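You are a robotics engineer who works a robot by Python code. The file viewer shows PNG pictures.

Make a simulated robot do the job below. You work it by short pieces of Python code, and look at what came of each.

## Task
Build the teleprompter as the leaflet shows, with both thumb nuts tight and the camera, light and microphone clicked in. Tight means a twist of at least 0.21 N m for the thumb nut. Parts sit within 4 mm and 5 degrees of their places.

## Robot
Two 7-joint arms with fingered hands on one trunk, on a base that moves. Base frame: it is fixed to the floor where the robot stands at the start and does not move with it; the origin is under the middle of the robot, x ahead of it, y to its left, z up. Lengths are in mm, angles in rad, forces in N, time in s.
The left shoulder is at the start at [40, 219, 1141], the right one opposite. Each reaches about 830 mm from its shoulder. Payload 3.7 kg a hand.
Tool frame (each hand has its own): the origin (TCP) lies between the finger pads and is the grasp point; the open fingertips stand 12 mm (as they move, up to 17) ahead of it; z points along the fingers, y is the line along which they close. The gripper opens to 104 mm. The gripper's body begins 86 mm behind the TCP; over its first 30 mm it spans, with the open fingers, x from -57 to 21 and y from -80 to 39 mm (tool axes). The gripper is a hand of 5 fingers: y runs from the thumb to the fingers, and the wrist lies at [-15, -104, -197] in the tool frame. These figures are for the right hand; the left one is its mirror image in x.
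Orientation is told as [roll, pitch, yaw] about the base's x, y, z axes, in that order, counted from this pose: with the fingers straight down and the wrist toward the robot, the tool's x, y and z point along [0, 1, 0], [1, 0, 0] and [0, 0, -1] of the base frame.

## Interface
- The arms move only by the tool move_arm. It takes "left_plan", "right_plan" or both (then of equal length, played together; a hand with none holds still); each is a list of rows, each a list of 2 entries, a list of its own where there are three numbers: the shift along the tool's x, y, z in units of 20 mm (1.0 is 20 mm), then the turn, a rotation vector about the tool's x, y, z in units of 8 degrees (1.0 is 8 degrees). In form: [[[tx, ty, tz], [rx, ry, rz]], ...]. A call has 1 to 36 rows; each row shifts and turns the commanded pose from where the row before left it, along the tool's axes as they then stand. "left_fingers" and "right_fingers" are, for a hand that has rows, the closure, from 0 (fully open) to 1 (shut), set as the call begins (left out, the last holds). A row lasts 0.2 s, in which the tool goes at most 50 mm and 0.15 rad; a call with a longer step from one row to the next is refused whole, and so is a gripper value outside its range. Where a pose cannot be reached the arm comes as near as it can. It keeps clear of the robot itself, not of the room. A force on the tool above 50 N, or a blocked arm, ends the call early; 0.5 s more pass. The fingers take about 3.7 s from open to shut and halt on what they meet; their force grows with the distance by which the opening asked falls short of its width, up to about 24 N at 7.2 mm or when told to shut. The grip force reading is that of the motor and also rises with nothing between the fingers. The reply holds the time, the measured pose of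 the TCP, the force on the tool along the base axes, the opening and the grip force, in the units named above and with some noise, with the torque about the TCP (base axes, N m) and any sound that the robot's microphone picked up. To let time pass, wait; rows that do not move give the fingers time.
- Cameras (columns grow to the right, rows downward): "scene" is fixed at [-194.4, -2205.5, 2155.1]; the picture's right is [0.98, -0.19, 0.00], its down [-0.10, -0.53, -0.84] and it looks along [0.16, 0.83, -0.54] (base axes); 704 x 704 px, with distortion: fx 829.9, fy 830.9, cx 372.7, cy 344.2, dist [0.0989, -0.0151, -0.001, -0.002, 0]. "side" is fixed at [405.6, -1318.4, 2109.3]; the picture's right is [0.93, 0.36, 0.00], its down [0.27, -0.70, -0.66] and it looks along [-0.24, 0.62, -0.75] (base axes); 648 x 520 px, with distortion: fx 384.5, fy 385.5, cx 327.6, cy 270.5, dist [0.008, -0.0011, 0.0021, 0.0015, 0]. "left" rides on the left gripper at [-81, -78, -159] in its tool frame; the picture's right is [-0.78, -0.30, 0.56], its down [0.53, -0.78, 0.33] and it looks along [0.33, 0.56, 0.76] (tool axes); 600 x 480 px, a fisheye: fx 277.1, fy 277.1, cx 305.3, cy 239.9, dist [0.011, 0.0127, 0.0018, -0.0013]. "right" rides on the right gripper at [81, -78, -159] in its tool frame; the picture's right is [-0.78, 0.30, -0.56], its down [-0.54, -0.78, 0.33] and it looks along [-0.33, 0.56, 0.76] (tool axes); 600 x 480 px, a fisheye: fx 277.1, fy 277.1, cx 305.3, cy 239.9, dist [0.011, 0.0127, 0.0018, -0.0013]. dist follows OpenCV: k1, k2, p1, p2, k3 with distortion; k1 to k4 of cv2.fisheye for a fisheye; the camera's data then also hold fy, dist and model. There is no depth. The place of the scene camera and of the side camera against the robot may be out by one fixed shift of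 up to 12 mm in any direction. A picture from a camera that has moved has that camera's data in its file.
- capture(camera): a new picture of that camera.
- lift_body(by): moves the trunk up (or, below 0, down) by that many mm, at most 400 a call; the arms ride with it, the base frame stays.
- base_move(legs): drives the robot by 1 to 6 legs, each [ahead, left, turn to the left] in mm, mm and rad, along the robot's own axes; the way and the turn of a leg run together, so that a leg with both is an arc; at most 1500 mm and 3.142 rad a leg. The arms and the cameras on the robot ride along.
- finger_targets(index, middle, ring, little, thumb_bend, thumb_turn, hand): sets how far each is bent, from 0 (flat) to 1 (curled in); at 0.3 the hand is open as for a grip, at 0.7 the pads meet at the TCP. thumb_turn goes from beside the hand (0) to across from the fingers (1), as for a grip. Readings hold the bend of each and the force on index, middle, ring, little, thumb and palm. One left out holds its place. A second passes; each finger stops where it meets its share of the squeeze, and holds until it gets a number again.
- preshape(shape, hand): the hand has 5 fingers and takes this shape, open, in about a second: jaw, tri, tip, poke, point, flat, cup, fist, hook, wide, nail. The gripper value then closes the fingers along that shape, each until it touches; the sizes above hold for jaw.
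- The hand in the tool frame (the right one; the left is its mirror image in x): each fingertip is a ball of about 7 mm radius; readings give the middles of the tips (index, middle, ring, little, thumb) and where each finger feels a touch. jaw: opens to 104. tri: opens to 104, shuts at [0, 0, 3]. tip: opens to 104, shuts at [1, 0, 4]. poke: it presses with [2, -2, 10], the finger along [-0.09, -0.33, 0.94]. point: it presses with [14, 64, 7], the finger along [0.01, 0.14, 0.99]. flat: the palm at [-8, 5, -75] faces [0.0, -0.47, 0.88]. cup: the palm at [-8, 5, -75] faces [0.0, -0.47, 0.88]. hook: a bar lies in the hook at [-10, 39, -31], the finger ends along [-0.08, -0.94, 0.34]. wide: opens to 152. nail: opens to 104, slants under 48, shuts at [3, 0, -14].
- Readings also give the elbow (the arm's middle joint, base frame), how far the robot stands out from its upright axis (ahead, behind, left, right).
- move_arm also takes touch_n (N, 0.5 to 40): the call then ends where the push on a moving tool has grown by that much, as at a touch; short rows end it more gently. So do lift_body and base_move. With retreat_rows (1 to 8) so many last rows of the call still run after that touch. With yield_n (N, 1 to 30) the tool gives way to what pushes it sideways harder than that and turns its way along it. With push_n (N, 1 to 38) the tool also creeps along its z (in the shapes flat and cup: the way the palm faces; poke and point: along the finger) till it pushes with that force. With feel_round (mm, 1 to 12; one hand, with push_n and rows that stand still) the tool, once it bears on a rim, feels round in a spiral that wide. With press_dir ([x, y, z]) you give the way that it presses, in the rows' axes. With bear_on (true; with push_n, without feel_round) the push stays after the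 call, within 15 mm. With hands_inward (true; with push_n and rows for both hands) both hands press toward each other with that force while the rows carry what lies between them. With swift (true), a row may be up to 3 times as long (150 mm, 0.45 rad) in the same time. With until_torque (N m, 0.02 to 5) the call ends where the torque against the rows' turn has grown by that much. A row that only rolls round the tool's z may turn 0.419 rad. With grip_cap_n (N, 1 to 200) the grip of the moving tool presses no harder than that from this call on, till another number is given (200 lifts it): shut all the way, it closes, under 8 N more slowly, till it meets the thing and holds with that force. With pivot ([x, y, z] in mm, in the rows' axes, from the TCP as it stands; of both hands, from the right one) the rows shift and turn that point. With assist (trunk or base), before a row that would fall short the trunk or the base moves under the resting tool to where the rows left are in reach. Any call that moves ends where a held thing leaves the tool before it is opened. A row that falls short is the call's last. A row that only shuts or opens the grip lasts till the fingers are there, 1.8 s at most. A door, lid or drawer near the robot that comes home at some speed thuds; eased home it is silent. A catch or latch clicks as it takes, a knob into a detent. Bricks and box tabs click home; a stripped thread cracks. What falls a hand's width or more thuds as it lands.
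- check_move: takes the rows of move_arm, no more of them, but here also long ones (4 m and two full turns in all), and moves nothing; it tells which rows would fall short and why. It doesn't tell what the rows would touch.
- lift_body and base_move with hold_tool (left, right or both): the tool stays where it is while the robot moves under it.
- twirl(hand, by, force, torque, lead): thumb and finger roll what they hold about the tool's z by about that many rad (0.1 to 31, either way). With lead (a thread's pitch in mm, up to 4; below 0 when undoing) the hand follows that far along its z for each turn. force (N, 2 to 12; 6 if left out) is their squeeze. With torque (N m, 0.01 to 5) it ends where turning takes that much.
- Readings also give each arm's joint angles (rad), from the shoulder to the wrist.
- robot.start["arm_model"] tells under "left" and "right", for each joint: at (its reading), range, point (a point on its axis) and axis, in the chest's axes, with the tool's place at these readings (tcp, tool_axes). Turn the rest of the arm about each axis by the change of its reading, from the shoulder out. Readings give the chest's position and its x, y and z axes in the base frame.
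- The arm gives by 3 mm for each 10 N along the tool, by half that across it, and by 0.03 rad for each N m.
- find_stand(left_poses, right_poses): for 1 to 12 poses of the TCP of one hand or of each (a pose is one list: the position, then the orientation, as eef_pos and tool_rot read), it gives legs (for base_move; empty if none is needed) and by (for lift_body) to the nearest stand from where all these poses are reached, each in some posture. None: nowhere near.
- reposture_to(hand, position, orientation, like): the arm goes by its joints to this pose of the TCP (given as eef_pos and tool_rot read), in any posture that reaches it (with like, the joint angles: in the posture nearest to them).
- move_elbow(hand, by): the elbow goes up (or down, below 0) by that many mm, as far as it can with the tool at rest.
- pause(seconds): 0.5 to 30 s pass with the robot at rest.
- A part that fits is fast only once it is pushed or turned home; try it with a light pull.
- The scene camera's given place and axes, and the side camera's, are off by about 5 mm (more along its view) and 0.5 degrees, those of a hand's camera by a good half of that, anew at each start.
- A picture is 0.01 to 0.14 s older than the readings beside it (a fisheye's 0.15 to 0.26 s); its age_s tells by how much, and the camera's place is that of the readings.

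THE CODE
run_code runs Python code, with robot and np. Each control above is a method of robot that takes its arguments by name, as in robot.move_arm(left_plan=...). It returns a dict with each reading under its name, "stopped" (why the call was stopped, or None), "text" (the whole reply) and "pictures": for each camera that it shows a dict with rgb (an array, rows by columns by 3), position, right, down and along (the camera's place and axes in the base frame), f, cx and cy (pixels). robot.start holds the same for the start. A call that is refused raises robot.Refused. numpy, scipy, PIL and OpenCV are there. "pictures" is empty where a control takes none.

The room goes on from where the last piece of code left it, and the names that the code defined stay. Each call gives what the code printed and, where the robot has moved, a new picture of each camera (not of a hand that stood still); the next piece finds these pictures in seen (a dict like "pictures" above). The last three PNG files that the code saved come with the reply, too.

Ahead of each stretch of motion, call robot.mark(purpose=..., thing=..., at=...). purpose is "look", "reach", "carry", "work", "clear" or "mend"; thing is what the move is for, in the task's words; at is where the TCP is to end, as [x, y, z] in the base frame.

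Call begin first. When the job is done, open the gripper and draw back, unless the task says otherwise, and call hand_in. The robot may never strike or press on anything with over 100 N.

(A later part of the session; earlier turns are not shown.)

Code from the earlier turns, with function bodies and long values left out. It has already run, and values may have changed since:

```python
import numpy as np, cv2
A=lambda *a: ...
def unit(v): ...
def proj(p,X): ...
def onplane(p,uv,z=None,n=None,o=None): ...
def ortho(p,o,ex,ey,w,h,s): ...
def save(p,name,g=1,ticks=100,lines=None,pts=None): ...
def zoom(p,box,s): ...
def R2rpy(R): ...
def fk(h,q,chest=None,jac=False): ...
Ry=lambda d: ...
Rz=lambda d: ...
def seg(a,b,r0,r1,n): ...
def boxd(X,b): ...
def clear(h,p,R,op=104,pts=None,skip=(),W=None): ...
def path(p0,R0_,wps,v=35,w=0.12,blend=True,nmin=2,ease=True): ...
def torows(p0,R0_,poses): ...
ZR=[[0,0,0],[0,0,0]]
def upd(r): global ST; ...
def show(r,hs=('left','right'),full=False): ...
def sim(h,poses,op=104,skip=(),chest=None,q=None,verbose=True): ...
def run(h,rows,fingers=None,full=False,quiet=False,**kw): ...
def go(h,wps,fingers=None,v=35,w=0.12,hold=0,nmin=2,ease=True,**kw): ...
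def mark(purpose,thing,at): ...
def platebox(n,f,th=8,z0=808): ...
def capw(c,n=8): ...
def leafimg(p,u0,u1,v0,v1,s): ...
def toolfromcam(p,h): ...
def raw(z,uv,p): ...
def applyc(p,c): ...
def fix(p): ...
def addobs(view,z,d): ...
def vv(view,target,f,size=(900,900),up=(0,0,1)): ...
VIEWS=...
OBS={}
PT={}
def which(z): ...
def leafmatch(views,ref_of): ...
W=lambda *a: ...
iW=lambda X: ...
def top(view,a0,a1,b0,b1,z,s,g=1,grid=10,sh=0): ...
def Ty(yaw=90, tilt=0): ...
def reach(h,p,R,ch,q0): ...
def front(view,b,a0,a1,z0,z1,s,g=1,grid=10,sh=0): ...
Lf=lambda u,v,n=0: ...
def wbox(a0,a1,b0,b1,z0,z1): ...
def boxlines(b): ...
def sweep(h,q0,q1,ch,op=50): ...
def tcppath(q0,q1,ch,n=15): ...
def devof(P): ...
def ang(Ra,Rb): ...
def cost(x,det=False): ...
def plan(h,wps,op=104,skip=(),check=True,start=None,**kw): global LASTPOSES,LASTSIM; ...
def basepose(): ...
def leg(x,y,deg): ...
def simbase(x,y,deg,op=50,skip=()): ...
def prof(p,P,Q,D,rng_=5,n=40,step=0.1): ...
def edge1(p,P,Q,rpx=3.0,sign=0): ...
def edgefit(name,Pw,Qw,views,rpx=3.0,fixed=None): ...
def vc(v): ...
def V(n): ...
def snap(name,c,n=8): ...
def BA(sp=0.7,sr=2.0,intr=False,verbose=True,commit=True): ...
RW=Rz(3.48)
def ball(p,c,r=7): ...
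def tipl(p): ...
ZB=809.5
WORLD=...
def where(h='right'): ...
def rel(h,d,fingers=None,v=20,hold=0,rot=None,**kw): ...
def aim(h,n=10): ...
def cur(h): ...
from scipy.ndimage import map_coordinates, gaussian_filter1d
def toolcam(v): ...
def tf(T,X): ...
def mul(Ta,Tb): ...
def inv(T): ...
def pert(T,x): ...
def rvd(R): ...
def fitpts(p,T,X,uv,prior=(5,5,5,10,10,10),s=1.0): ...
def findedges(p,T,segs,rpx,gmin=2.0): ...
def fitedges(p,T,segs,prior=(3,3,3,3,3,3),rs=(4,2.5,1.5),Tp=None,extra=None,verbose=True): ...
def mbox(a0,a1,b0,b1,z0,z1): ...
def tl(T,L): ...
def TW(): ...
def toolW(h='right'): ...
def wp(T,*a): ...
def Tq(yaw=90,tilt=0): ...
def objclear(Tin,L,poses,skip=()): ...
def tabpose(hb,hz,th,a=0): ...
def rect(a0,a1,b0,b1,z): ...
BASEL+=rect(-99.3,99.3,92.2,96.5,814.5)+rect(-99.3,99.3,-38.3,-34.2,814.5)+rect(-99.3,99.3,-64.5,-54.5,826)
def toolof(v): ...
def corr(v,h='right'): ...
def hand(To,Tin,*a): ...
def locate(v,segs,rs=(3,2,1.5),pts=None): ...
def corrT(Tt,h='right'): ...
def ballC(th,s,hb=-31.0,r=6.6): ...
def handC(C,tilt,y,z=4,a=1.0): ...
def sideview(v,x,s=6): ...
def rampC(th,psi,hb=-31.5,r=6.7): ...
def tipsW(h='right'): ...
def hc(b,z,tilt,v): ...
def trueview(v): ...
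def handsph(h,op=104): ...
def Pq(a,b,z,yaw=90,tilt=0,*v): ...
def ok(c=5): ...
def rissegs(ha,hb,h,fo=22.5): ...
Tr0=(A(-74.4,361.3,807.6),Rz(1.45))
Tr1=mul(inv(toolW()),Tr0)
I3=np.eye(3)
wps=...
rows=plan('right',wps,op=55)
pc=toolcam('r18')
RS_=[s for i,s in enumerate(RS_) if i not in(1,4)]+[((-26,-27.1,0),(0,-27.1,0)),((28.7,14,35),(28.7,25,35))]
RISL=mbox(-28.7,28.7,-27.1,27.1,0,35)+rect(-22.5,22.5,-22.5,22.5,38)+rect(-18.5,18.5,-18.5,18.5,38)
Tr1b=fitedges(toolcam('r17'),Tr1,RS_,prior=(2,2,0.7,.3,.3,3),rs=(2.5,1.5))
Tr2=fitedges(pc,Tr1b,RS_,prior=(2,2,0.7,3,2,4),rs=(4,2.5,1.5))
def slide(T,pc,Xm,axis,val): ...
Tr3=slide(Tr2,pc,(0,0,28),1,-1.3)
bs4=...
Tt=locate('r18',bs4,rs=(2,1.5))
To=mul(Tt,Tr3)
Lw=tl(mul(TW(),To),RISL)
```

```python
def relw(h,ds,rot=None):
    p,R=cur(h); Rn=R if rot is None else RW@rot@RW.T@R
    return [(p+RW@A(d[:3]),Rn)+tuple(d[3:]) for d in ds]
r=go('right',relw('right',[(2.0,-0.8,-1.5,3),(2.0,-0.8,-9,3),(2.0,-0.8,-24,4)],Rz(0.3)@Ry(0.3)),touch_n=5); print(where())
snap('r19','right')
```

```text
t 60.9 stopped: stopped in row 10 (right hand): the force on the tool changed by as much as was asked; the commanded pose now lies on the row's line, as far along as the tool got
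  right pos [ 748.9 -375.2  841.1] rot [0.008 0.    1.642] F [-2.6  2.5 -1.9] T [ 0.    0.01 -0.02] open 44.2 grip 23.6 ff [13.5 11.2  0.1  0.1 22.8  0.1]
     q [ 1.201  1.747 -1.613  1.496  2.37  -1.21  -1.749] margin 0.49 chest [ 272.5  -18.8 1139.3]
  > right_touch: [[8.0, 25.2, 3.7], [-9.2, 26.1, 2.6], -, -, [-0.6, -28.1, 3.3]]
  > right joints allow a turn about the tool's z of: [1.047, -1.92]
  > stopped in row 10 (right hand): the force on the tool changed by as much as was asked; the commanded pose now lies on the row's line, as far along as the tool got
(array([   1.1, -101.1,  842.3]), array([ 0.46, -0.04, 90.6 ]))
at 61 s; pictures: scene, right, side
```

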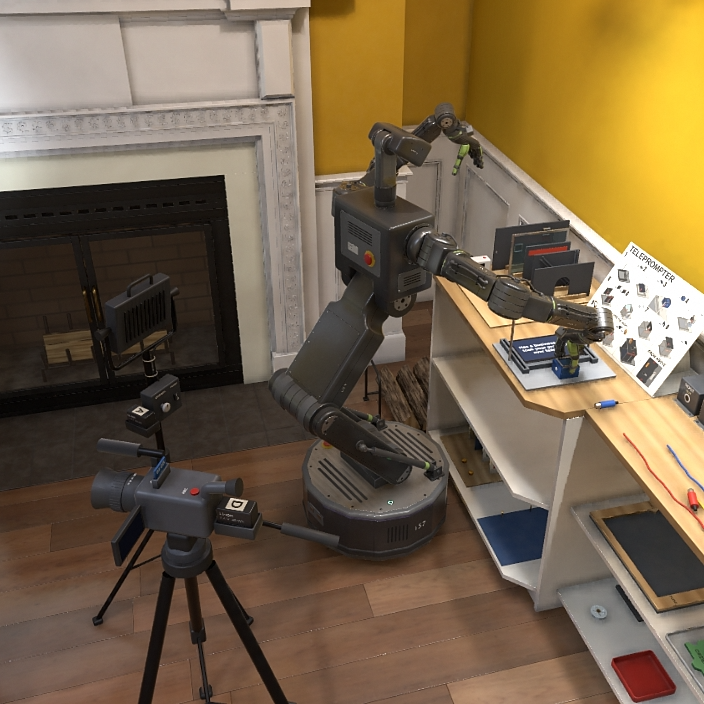

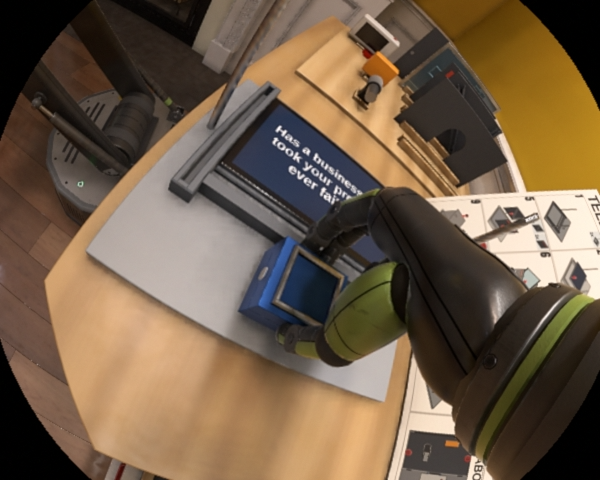

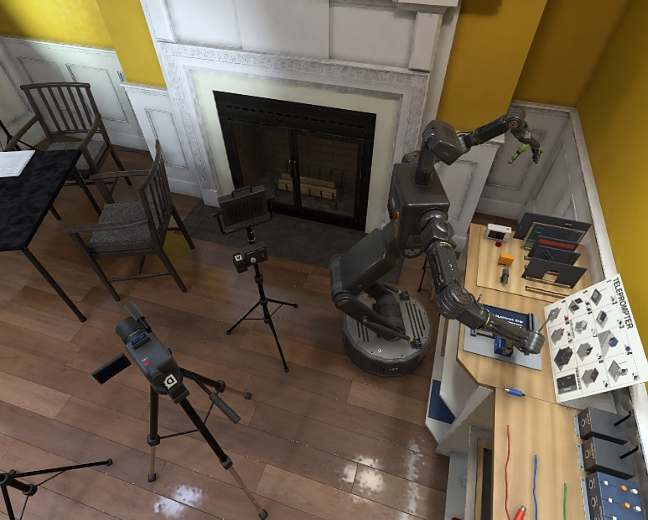

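```python
mark('work','riser',W(1,-101,840)); r=run('right',[ZR]*5,push_n=12); print(where())
snap('r20','right'); pc=toolcam('r20')
Tr4=slide(fitedges(pc,Tr2,RS_,prior=(2,2,0.7,3,2,4),rs=(3,1.5)),pc,(0,0,28),1,-1.3)
Tt=locate('r20',bs4,rs=(4,2,1.5)); To=mul(Tt,Tr4); print(Tt[0],To[0],rvd(To[1]))
save(zoom(pc,(130,120,410,400),3),'a.png',0.7,0,lines=tl(Tr4,RISL)+tl(inv(Tt),BASEL))
VIEWS['r17']['true']=mul(inv(TW()),VIEWS['r17']['tool'])
save(np.hstack([top(v,-100,30,495,585,878,4,1.0,sh=0.5) for v in ['l2','l0','r7']]),'b.png',1,0)
save(np.vstack([np.hstack([front(v,511,-100,30,800,895,4,0.8) for v in vs]) for vs in (['r7','r8'],['r0',trueview('r17')])]),'c.png',1,0)
```

```text
t 62.1 stopped: None
  right pos [ 748.2 -374.6  840.8] rot [ 0.003 -0.004  1.641] F [-3.3  1.4 10.4] T [-0.05  0.06  0.01] open 44.0 grip 23.9 ff [13.5 11.7  0.   0.  23.6  0.1]
     q [ 1.197  1.744 -1.616  1.489  2.377 -1.204 -1.758] margin 0.49 chest [ 271.   -18.1 1139.9]
  > left_mean force: [0.13, -0.18, -0.21]
  > right_mean force: [-3.15, 1.95, 7.05]
  > right_touch: [[8.8, 24.6, 3.9], [-8.6, 25.8, 2.8], -, -, [-0.5, -28.1, 2.7]]
  > right joints allow a turn about the tool's z of: [1.047, -1.92]
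(array([   2.7, -101.2,  835.9]), array([ 0.23, -0.17, 90.54]))
edgefit dx [-0.55  0.16  0.47 -0.5   0.19 -0.26] sd [0.19 0.28 0.39 0.3  0.24 0.27] n 61 rms 0.5 per seg [0.1, -0.2, -0.5, -0.3, 0.3, 1.0, 0.1, -0.2, -0.5, -0.4, 0.2, 0.0, 0.4]
edgefit dx [-1.84 -1.89  2.63 -0.6   0.2  -0.13] sd [0.2  0.14 0.21 0.25 0.14 0.06] n 96 rms 0.22 per seg [-0.0, 0.1, 0.1, -0.2, 0.2, -0.0, -0.0]
[  0.838 -99.267 838.535] [   0.024 -101.026  808.712] [-0.895 -0.313 -0.202]
at 62 s; pictures: scene, side, a.png, b.png, c.png
```

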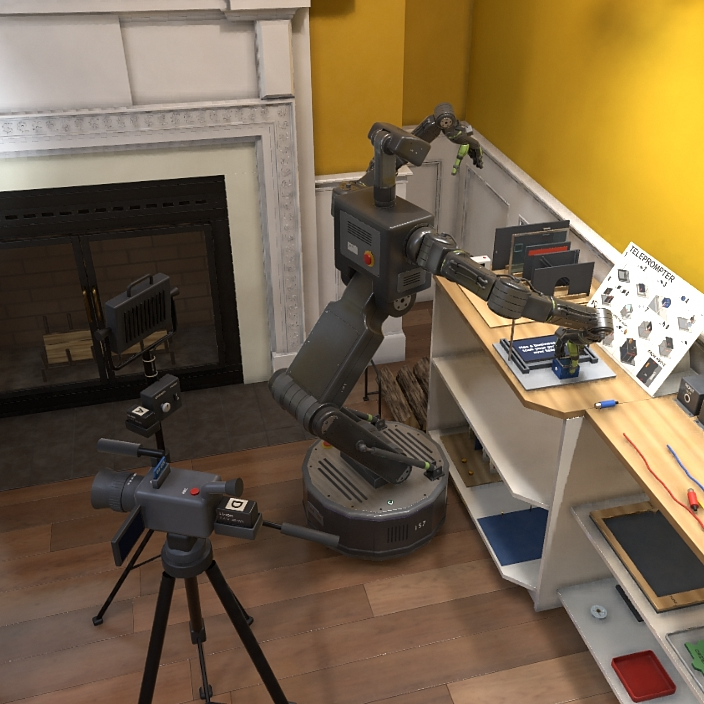

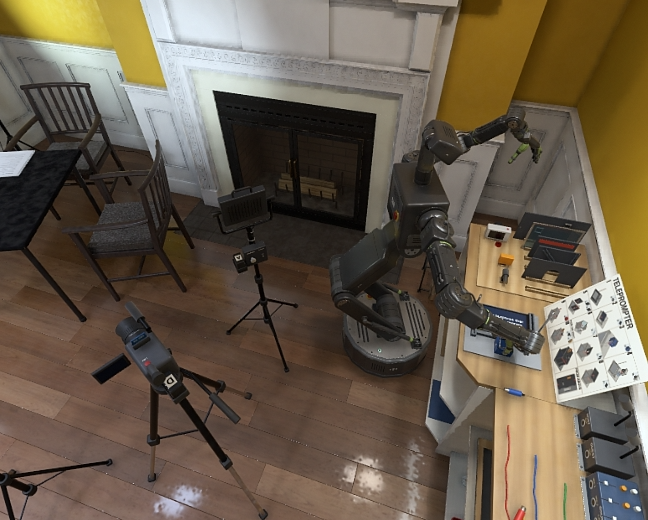

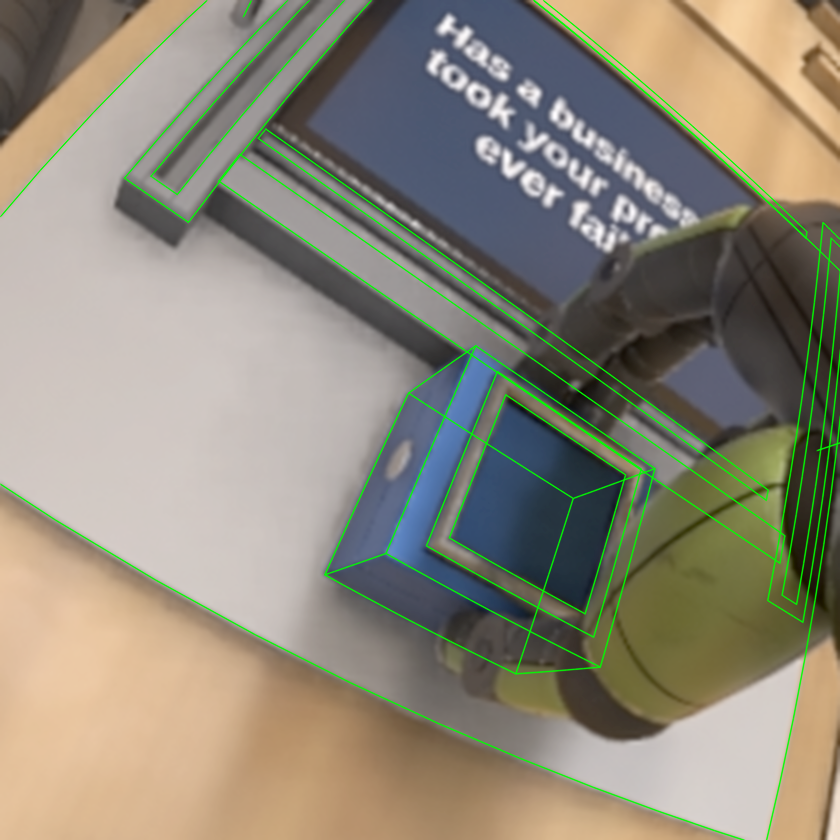

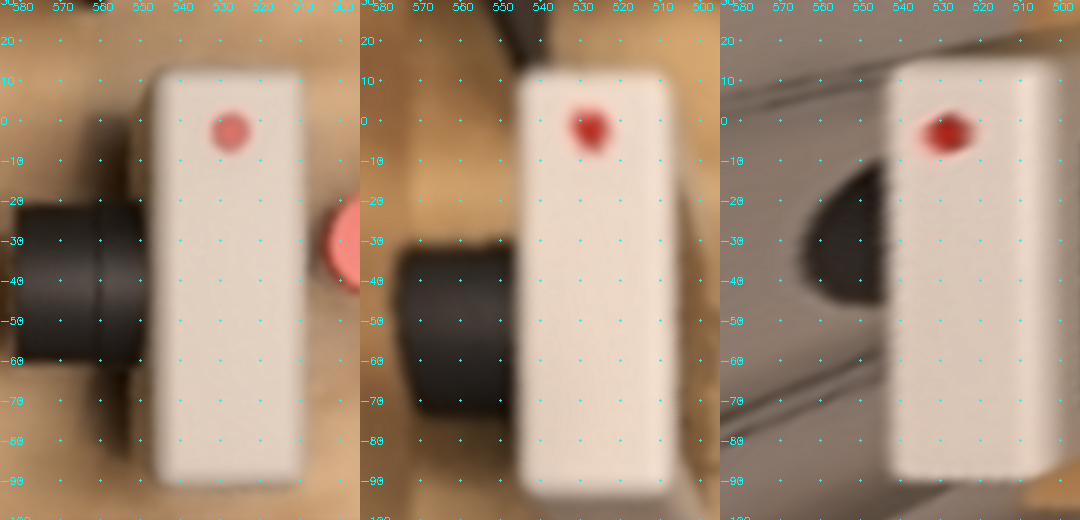

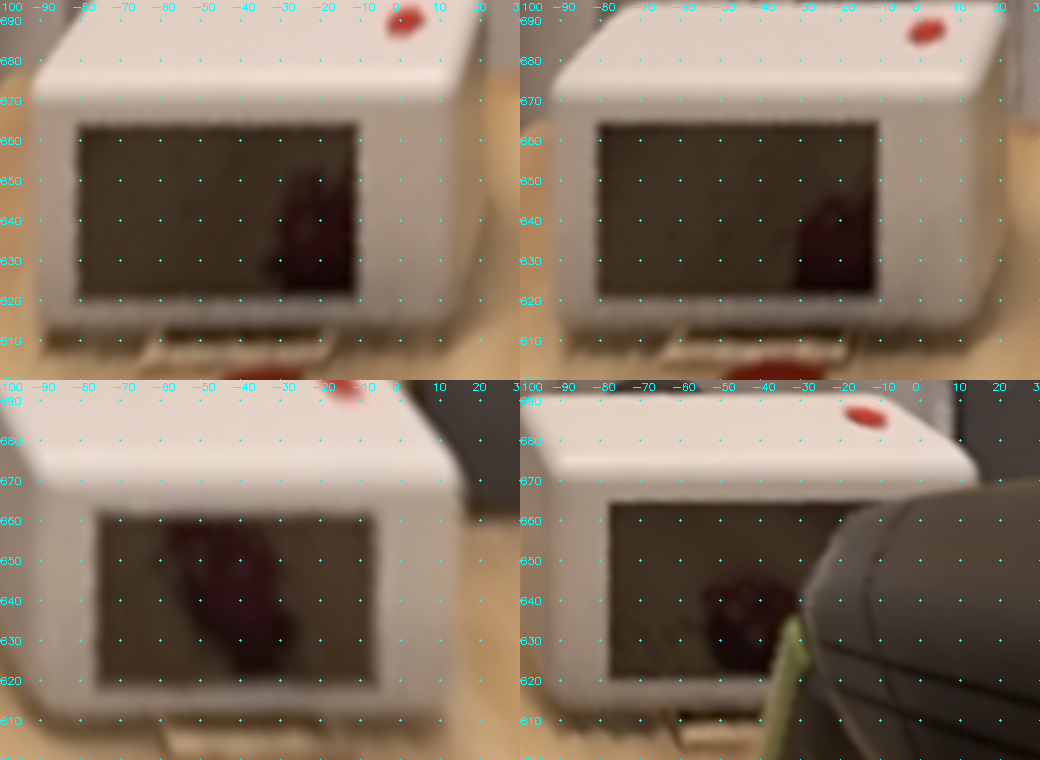

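```python
WORLD['riser']=wbox(-29,29,-128,-74,ZB,847.5); WORLD['cam']=wbox(-91,13,508,546,807,876); WORLD['lens']=wbox(-60,-18,546,577,807,865)
mark('clear','riser',W(1,-101,880))
r=run('right',[[[0,0,-0.13],[0,0,0]]]*2+[ZR]*3,0.35); print(where())
wps=relw('right',[(0,0,40,20)])+[Pq(-5,0,925,90),Pq(-45,300,925,90),Pq(-39,520,925,90,-2),Pq(-39,528,900,90,-2,15)]
rows=plan('right',wps,op=68,skip=('riser',))
if r['right_opening']>58 and ok(1):
    mark('reach','camera',W(-39,528,874)); r=run('right',rows); print(where()); snap('r21','right'); pc=toolcam('r21')
    def circ(c,r,ax,n=24):
        u=np.roll(ax,1); v=np.cross(ax,u); return [A(c)+r*(np.cos(t)*A(u)+np.sin(t)*A(v)) for t in np.linspace(0,2*np.pi,n+1)]
    CAML=mbox(-52,52,-19,19,4,68.5)+[circ((0,y,36.2),21.4,(0,1,0)) for y in(19,50)]+[[(-40,-19,15),(30,-19,15),(30,-19,58.5),(-40,-19,58.5),(-40,-19,15)]]+mbox(-18,18,-18,18,0,4)
    Tc0=(A(-39,527,807.5),I3)
    save(zoom(pc,(200,170,380,350),6),'a.png',0.8,100,lines=tl(mul(inv(toolW()),Tc0),CAML))
```

```text
t 63.6 stopped: None
  right pos [ 749.5 -375.3  840.9] rot [ 0.009 -0.002  1.642] F [0.5 1.2 0.5] T [ 0.   -0.02 -0.04] open 68.8 grip 0.0 ff [0.1 0.  0.1 0.  0.  0.1]
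     q [ 1.197  1.747 -1.613  1.492  2.372 -1.204 -1.754] margin 0.49 chest [ 273.9  -18.6 1138.7]
  > left_mean force: [0.06, 0.04, 0.32]
  > right_mean force: [0.04, 0.19, -0.1]
  > right joints allow a turn about the tool's z of: [1.047, -1.92]
(array([   3.1, -101.2,  840.7]), array([ 0.42, -0.08, 90.56]))
right rows 24 clear (8.9, 'cross', 10, 0) ikerr 0.0 margin 0.33 q [ 1.31  0.32 -1.37  1.61  1.29 -1.01  0.06]
check: every row is in reach
t 69.6 stopped: None
  right pos [672.5 252.2 899.8] rot [-0.001 -0.031  1.63 ] F [-0.4 -0.7 -0.3] T [ 0.01 -0.02  0.  ] open 68.7 grip 0.1 ff [0.1 0.  0.  0.1 0.1 0.1]
     q [ 1.361  0.337 -1.438  1.618  1.321 -0.965  0.082] margin 0.74 chest [ 272.7  -15.8 1138.5]
  > right joints allow a turn about the tool's z of: [2.793, -1.745]
(array([-38.1, 528.7, 898.8]), array([ 0.  , -1.77, 89.79]))
at 70 s; pictures: scene, right, side, a.png
```

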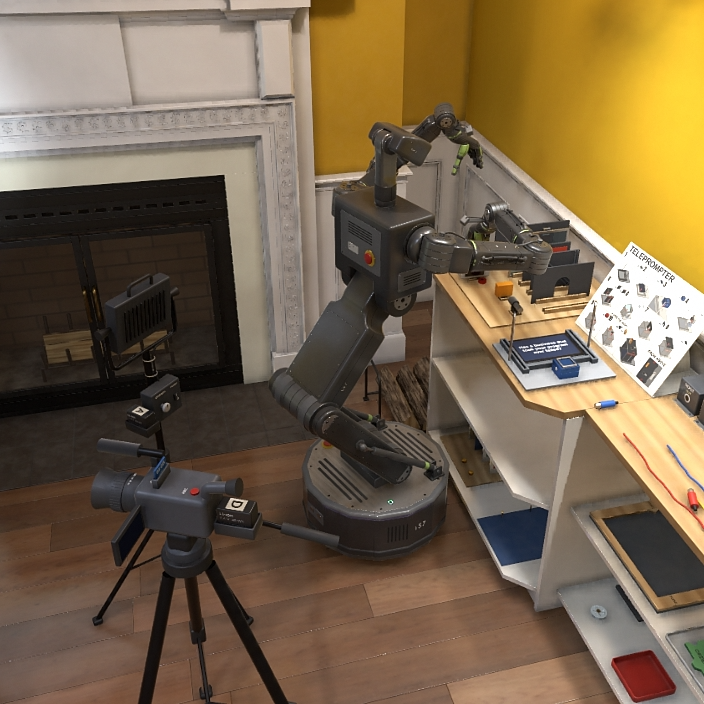

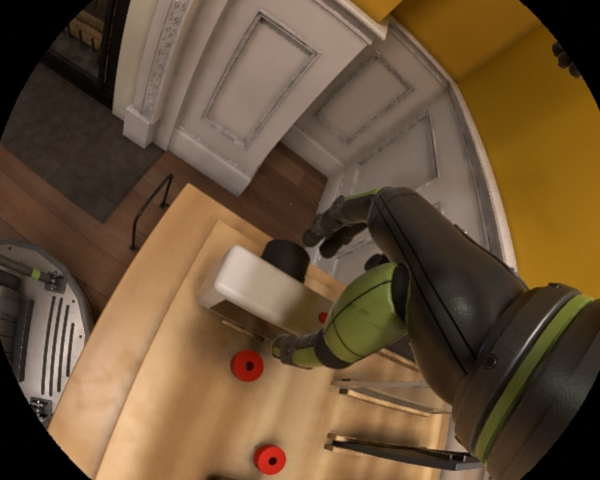

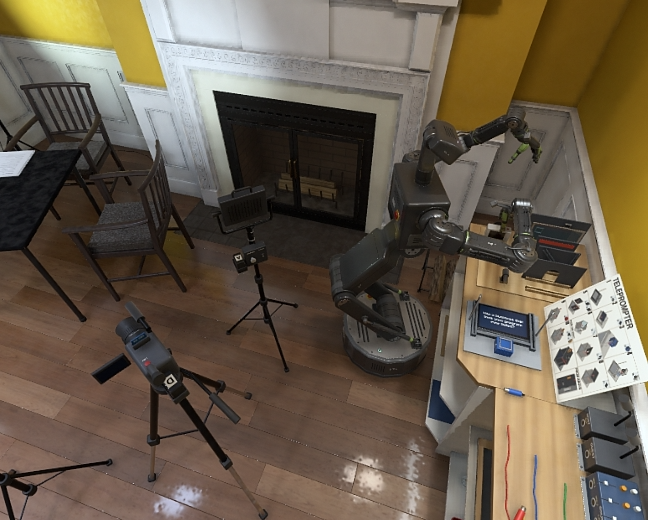

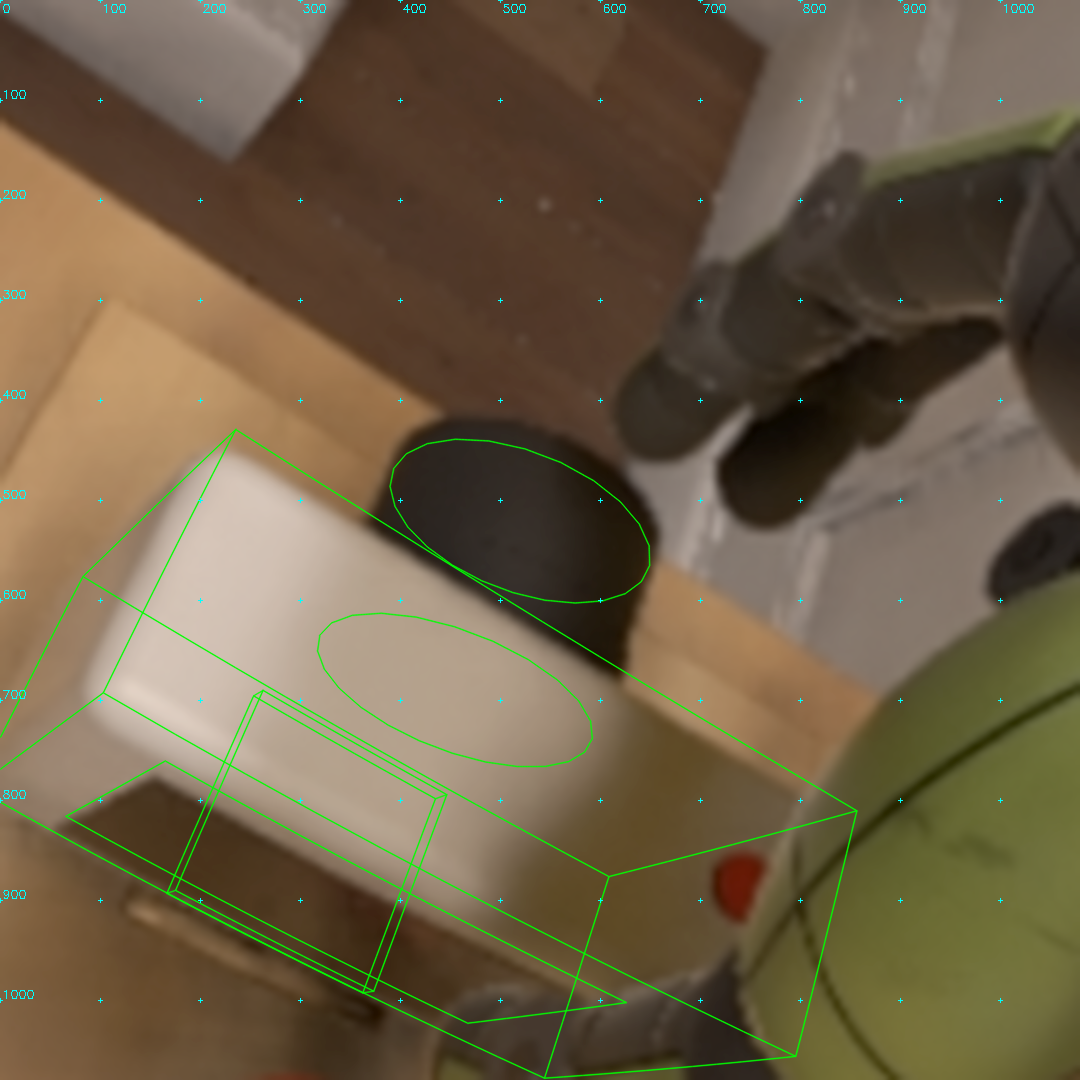

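```python
def blob(v,uv,r=3.5,dark=True):
    im=VIEWS[v]['rgb'][...,0]; u=A(uv)
    for it in range(4):
        g=np.arange(-r,r+.01,.25); X,Y=np.meshgrid(g,g); I=map_coordinates(im,[Y+u[1],X+u[0]],order=1); m=X**2+Y**2<=r*r
        w=np.clip((np.percentile(I[m],80)+I[m].min())/2-I,0,None)*m; u=u+A((w*X).sum(),(w*Y).sum())/w.sum()
    return u
z=zoom(V('r21'),(200,170,380,350),6)
OBS['nut1']['r21']=blob('r21',(250,367),5); OBS['nut2']['r21']=blob('r21',(273,461),5)
addobs('r21',z,{'camdot':(746,888),'scr_tn':(155,776),'scr_bn':(64,821)})
def obsW(v,p,d):
    for k,X in d.items(): OBS.setdefault(k,{})[v]=proj(p,W(*X))
obsW('r7',V('r7'),{'scr_tn':(-80.7,511,864),'scr_bn':(-80.7,511,820.8),'scr_tf':(-10.3,511,864.4),'scr_bf':(-10.6,511,821)})
obsW('r8',V('r8'),{'scr_tn':(-80.6,511,864.3),'scr_bn':(-80.6,511,821.2),'scr_tf':(-10.2,511,864.7),'scr_bf':(-10.6,511,821.1)})
obsW('r0',V('r0'),{'scr_tn':(-76,511,862),'scr_bn':(-76,511,817.6),'scr_tf':(-5.8,511,861.6),'scr_bf':(-6,511,817.2)})
BA(sp=1.0,sr=2.0,verbose=False)
for k in ['scr_tn','scr_bn','scr_tf','scr_bf','camdot','nut1','nut2','rod1top','rod2top','base_bl']: print(k,iW(PT[k]).round(1))
Tt=toolof('r21'); print(Tt[0],where())
save(np.vstack([np.hstack([top(v,-100,30,495,590,z_,4,0.8,sh=0.5) for v in ['l2','l0','r21']]) for z_ in (874,844)]),'a.png',1,0)
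save(np.hstack([front(v,578,-75,0,810,885,4,0.6) for v in ['r21','r7','r0','l0']]),'b.png',1,0)
```

```text
cost 98.4 intr [ 0. -0.  0.  0.  0. -0.] [0.01 0.01 0.01 0.01 0.01 0.01]
right [-3.7   1.02  1.73  2.38 -0.43 -1.02] +- [0.72 0.66 0.78 1.44 1.24 1.29]
left [ 0.09  1.22  4.43 -2.21  2.95  0.13] +- [1.12 1.1  1.22 1.94 2.01 1.77]
scr_tn [-78.5 507.  866.8]
scr_bn [-78.4 508.1 823.4]
scr_tf [ -8.9 507.2 866.9]
scr_bf [ -9.3 507.2 823.7]
camdot [ -2.9 527.1 878.8]
nut1 [-25.6 476.9 822.1]
nut2 [ 26.4 399.7 822.1]
rod1top [-127.5    0.4  973.1]
rod2top [127.    0.7 973. ]
base_bl [-139.  -148.3  809.3]
[-37.247 530.08  899.356] (array([-38.1, 528.7, 898.8]), array([ 0.  , -1.77, 89.79]))
at 70 s; pictures: a.png, b.png
```

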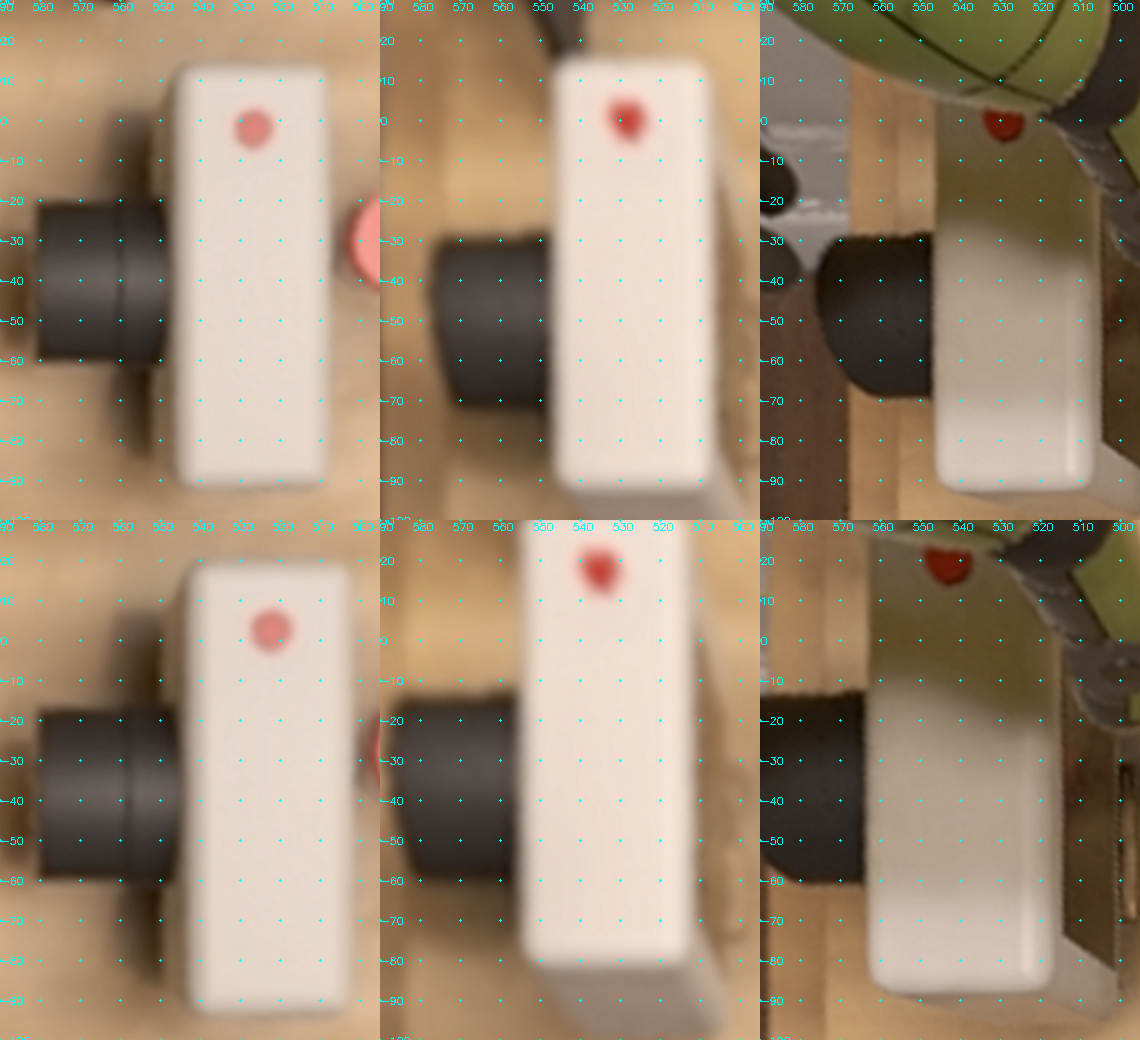

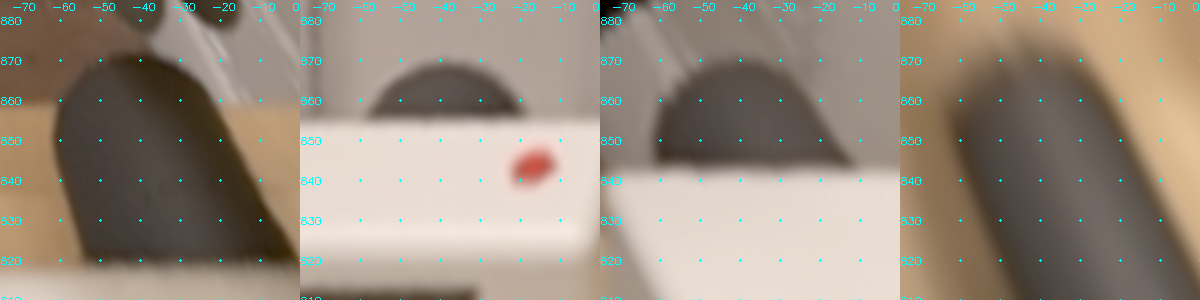

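```python
CO=corrT(Tt); CO=(CO[0]*0.8,I3)
CAML=mbox(-53,53,-19,19,6,70)+[circ((0,y,38),21,(0,1,0)) for y in(19,54)]+[[(-40,-19.6,16.2),(29.4,-19.6,16.2),(29.4,-19.6,59.5),(-40,-19.6,59.5),(-40,-19.6,16.2)]]+mbox(-18,18,-18,18,0,6)
Tc0=(A(-38.5,527,807.3),I3)
def Pt(a,b,z,yaw=90,tilt=0,*v): return wp((A(a,b,z)+CO[0],Tq(yaw,tilt)),*v)
r=go('right',[Pt(-38.5,528.2,874.6,90,-1.8)],0.47,v=10); print(where())
snap('r22','right')
r=run('right',[ZR]*3,1.0,full=True); print(where())
snap('r23','right')
Tt=toolW(); Tt=(Tt[0]-CO[0],Tt[1]); Tc1=mul(inv(Tt),Tc0)
for v,n in (('r22','a.png'),('r23','b.png')): save(zoom(toolcam(v),(190,190,360,360),6),n,0.8,100,lines=tl(Tc1,CAML[:9]))
```

```text
t 71.0 stopped: None
  right pos [671.  250.4 877.9] rot [-0.002 -0.04   1.637] F [1.2 1.2 4. ] T [ 0.14 -0.03 -0.03] open 55.4 grip 0.0 ff [0.  3.7 0.  0.1 0.1 0. ]
     q [ 1.316  0.342 -1.454  1.616  1.286 -0.925  0.068] margin 0.74 chest [ 272.6  -15.9 1138.6]
  > right_touch: [-, [-5.2, 34.2, 11.2], -, -, -]
  > right joints allow a turn about the tool's z of: [2.967, -1.745]
(array([-39.2, 527.1, 874.5]), array([-0.06, -2.21, 90.26]))
t 73.4 stopped: None
  right pos [668.5 251.5 880.3] rot [ 0.    -0.045  1.637] F [-0.4  0.3  7.2] T [0.16 0.05 0.01] open 29.9 grip 24.1 ff [17.8 13.3  0.   0.  23.6  0. ]
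     q [ 1.316  0.344 -1.45   1.618  1.292 -0.923  0.063] margin 0.75 chest [ 272.7  -16.3 1138.7]
     tips [[10.0, 23.3, 4.0], [-9.2, 21.7, 3.7], [-24.2, -7.6, -63.5], [-35.2, -6.5, -69.0], [0.2, -26.8, 2.7]] bend [0.58 0.59 1.   1.   0.55 1.  ]
  > left_mean force: [-0.02, -0.04, -0.05]
  > right_mean force: [0.24, 1.68, 6.83]
  > right_touch: [[6.0, 20.1, 7.0], [-9.6, 18.5, 3.2], -, -, [-0.4, -22.7, 3.3]]
  > right joints allow a turn about the tool's z of: [2.967, -1.745]
(array([-39.2, 527. , 874.2]), array([ 0.01, -2.54, 90.3 ]))
at 73 s; pictures: scene, right, side, a.png, b.png
```

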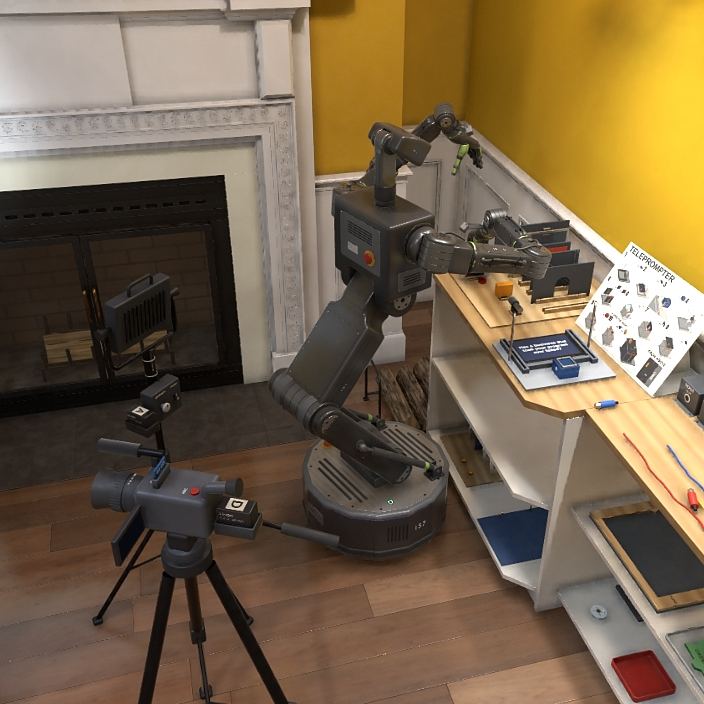

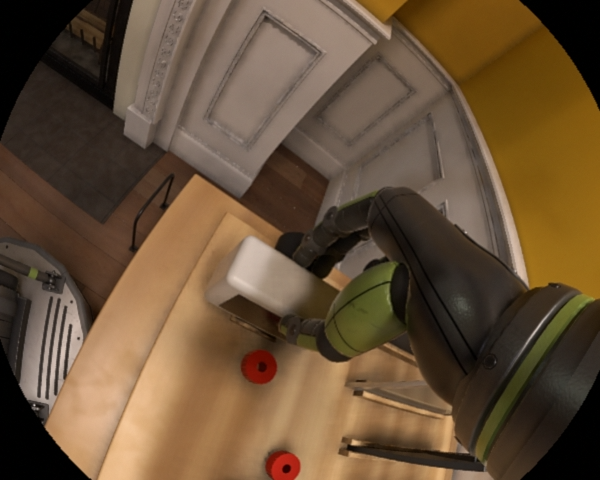

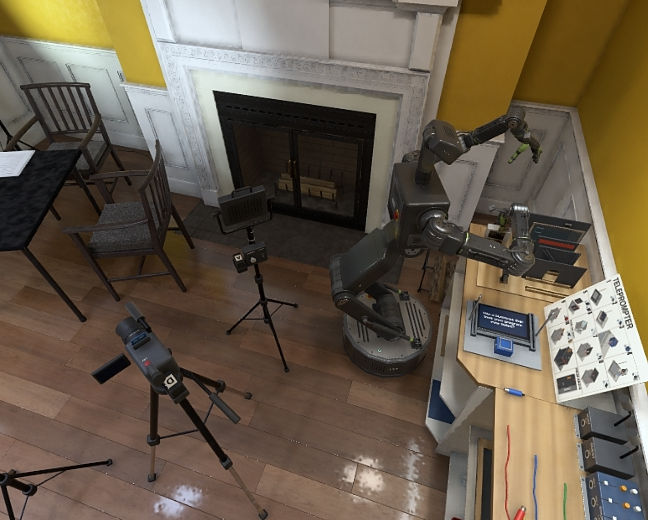

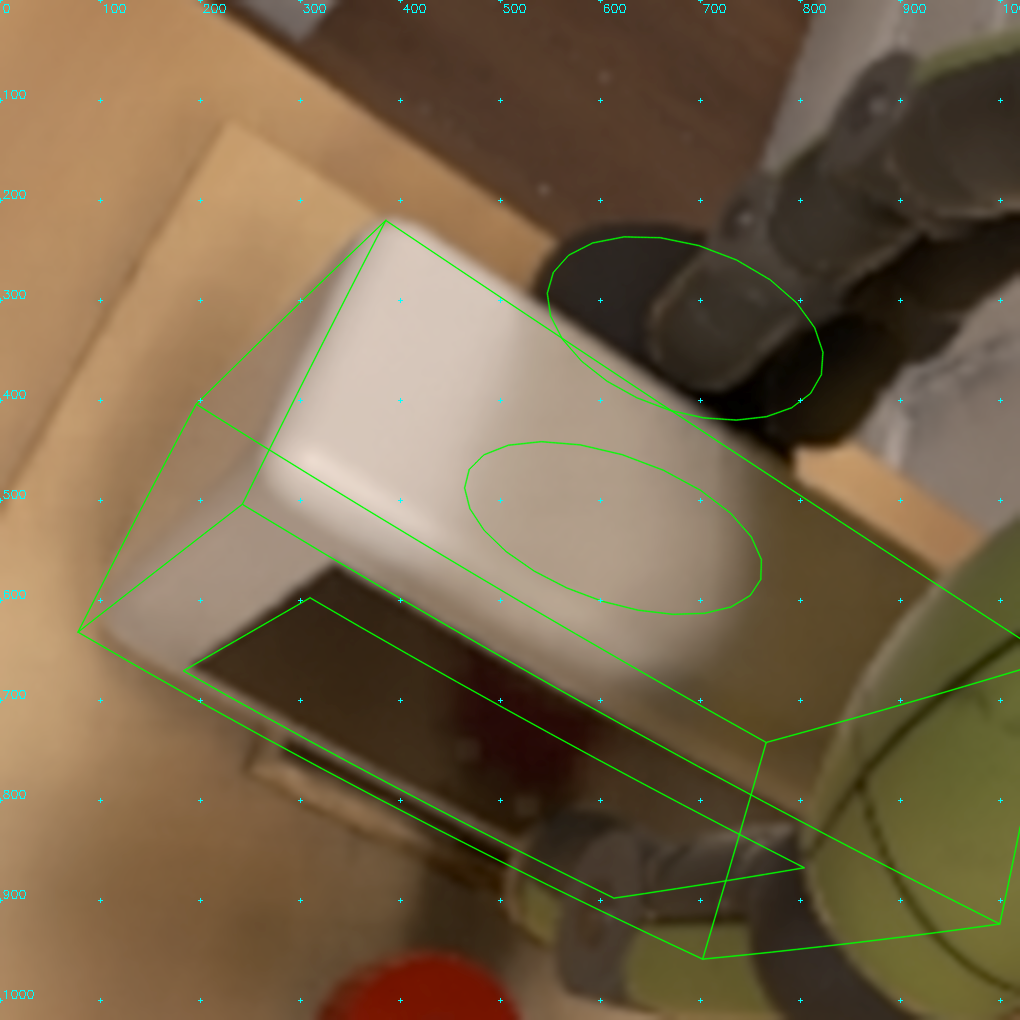

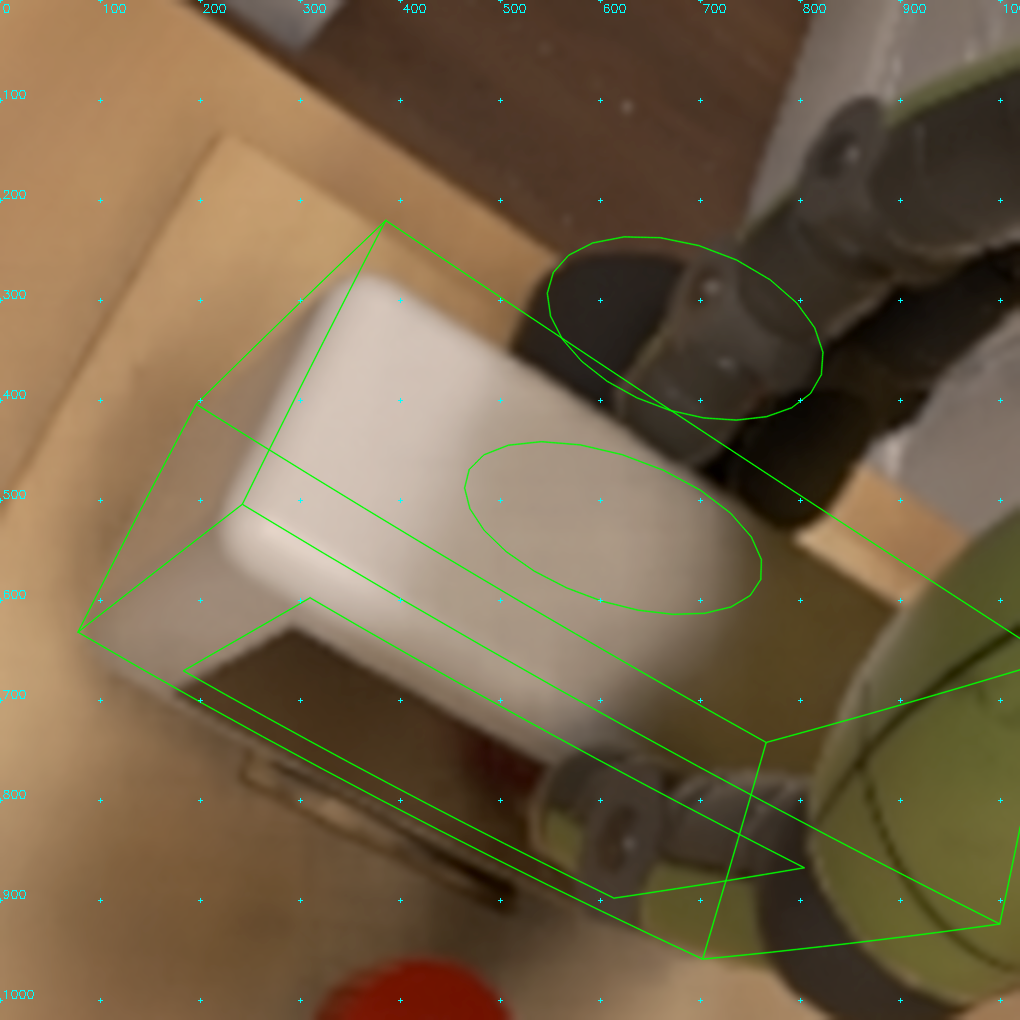

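```python
for v in ['r21','r22','r23']: print(v,iW(fk('right',VIEWS[v]['q'],VIEWS[v]['chest'])[0]).round(1),iW(VIEWS[v]['tool'][0]).round(1),iW(VIEWS[v]['read'][0]).round(1))
def track(v0,T0,v1,T1,Xs,half=7,s=3,n=(0,0,1)):
    """where the patches around these points (work frame) of view v0 are in view v1"""
    VIEWS[v0]['true']=T0; VIEWS[v1]['true']=T1; p0,p1=trueview(v0),trueview(v1); out=[]
    for X in Xs:
        m=8; g=lambda p,h: cv2.cvtColor(ortho(p,W(X[0]-h,X[1]-h,X[2]),RW[:,0],RW[:,1],2*h,2*h,s),cv2.COLOR_RGB2GRAY).astype(np.float32)
        c=cv2.matchTemplate(g(p1,half+m),g(p0,half),cv2.TM_CCOEFF_NORMED); j,i=np.unravel_index(c[1:-1,1:-1].argmax(),c[1:-1,1:-1].shape); i+=1; j+=1
        di=(c[j,i-1]-c[j,i+1])/(2*(c[j,i-1]-2*c[j,i]+c[j,i+1])); dj=(c[j-1,i]-c[j+1,i])/(2*(c[j-1,i]-2*c[j,i]+c[j+1,i]))
        if c.max()>0.8: out.append((A(X),proj(p1,W(X[0]+(i+di)/s-m,X[1]+(j+dj)/s-m,X[2]))))
    return out
T21=toolof('r21'); VIEWS['r21']['true']=T21; p21=trueview('r21')
Xs=[iW(PT['nut1']),iW(onplane(p21,(187,184),803.5)),iW(onplane(p21,(218,220),807.3)),iW(onplane(p21,(331,381),822)),iW(onplane(p21,(327,440),822)),iW(PT['nut2'])]
scr=[((-40,-19.6,19),(-40,-19.6,57)),((-38,-19.6,59.5),(-5,-19.6,59.5)),((-38,-19.6,16.2),(10,-19.6,16.2)),((-45,17.6,68.6),(-20,17.6,68.6))]
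for v in ['r22','r23']:
    T0=mul(inv(TW()),VIEWS[v]['tool']); M=track('r21',T21,v,T0,Xs); Ti=inv(T0)
    D=fitpts(toolcam(v),(np.zeros(3),I3),[tf(Ti,m[0]) for m in M],[m[1] for m in M],prior=(3,3,3,.2,.2,.2),s=0.3); Tt=mul(T0,inv(D)); VIEWS[v]['true']=Tt
    print(v,Tt[0],np.degrees(R2rpy(Tt[1])),'tips',tf(Tt,VIEWS[v]['tips'][[0,1,4]]).round(1).tolist())
save(zoom(toolcam('r23'),(190,190,360,360),6),'a.png',0.8,100,lines=tl(mul(inv(Tt),Tc0),CAML[:9]))
```

```text
r21 [-39.2 528.8 900.6] [-37.1 530.  899.8] [-36.  529.7 899.8]
r22 [-41.4 527.9 878.2] [-39.7 527.8 875.8] [-37.6 528.  877.9]
r23 [-41.6 527.9 880.5] [-40.  528.7 878.5] [-40.  529.2 880.3]
dx [ 0.11 -0.67  1.37  0.1   0.35 -0.11] res [-0.5  0.1  0.2 -0.2 -0.1  0.4  0.5 -0.2  0.3  0.1 -0.3 -0.3]
r22 [-39.61  528.385 877.202] [-0.337 -2.224 90.147] tips [[-49.5, 562.8, 874.3], [-31.2, 563.1, 875.1], [-39.5, 493.5, 872.7]]
dx [-0.03  0.11  0.92  0.07  0.22 -0.02] res [-0.3  0.2  0.3 -0.2 -0.3  0.3  0.3 -0.2  0.3  0.1 -0.2 -0.3]
r23 [-39.999 528.5   879.442] [-0.214 -2.612 90.259] tips [[-50.1, 551.9, 876.5], [-30.9, 550.4, 876.8], [-40.1, 501.8, 875.5]]
at 73 s; pictures: a.png
```

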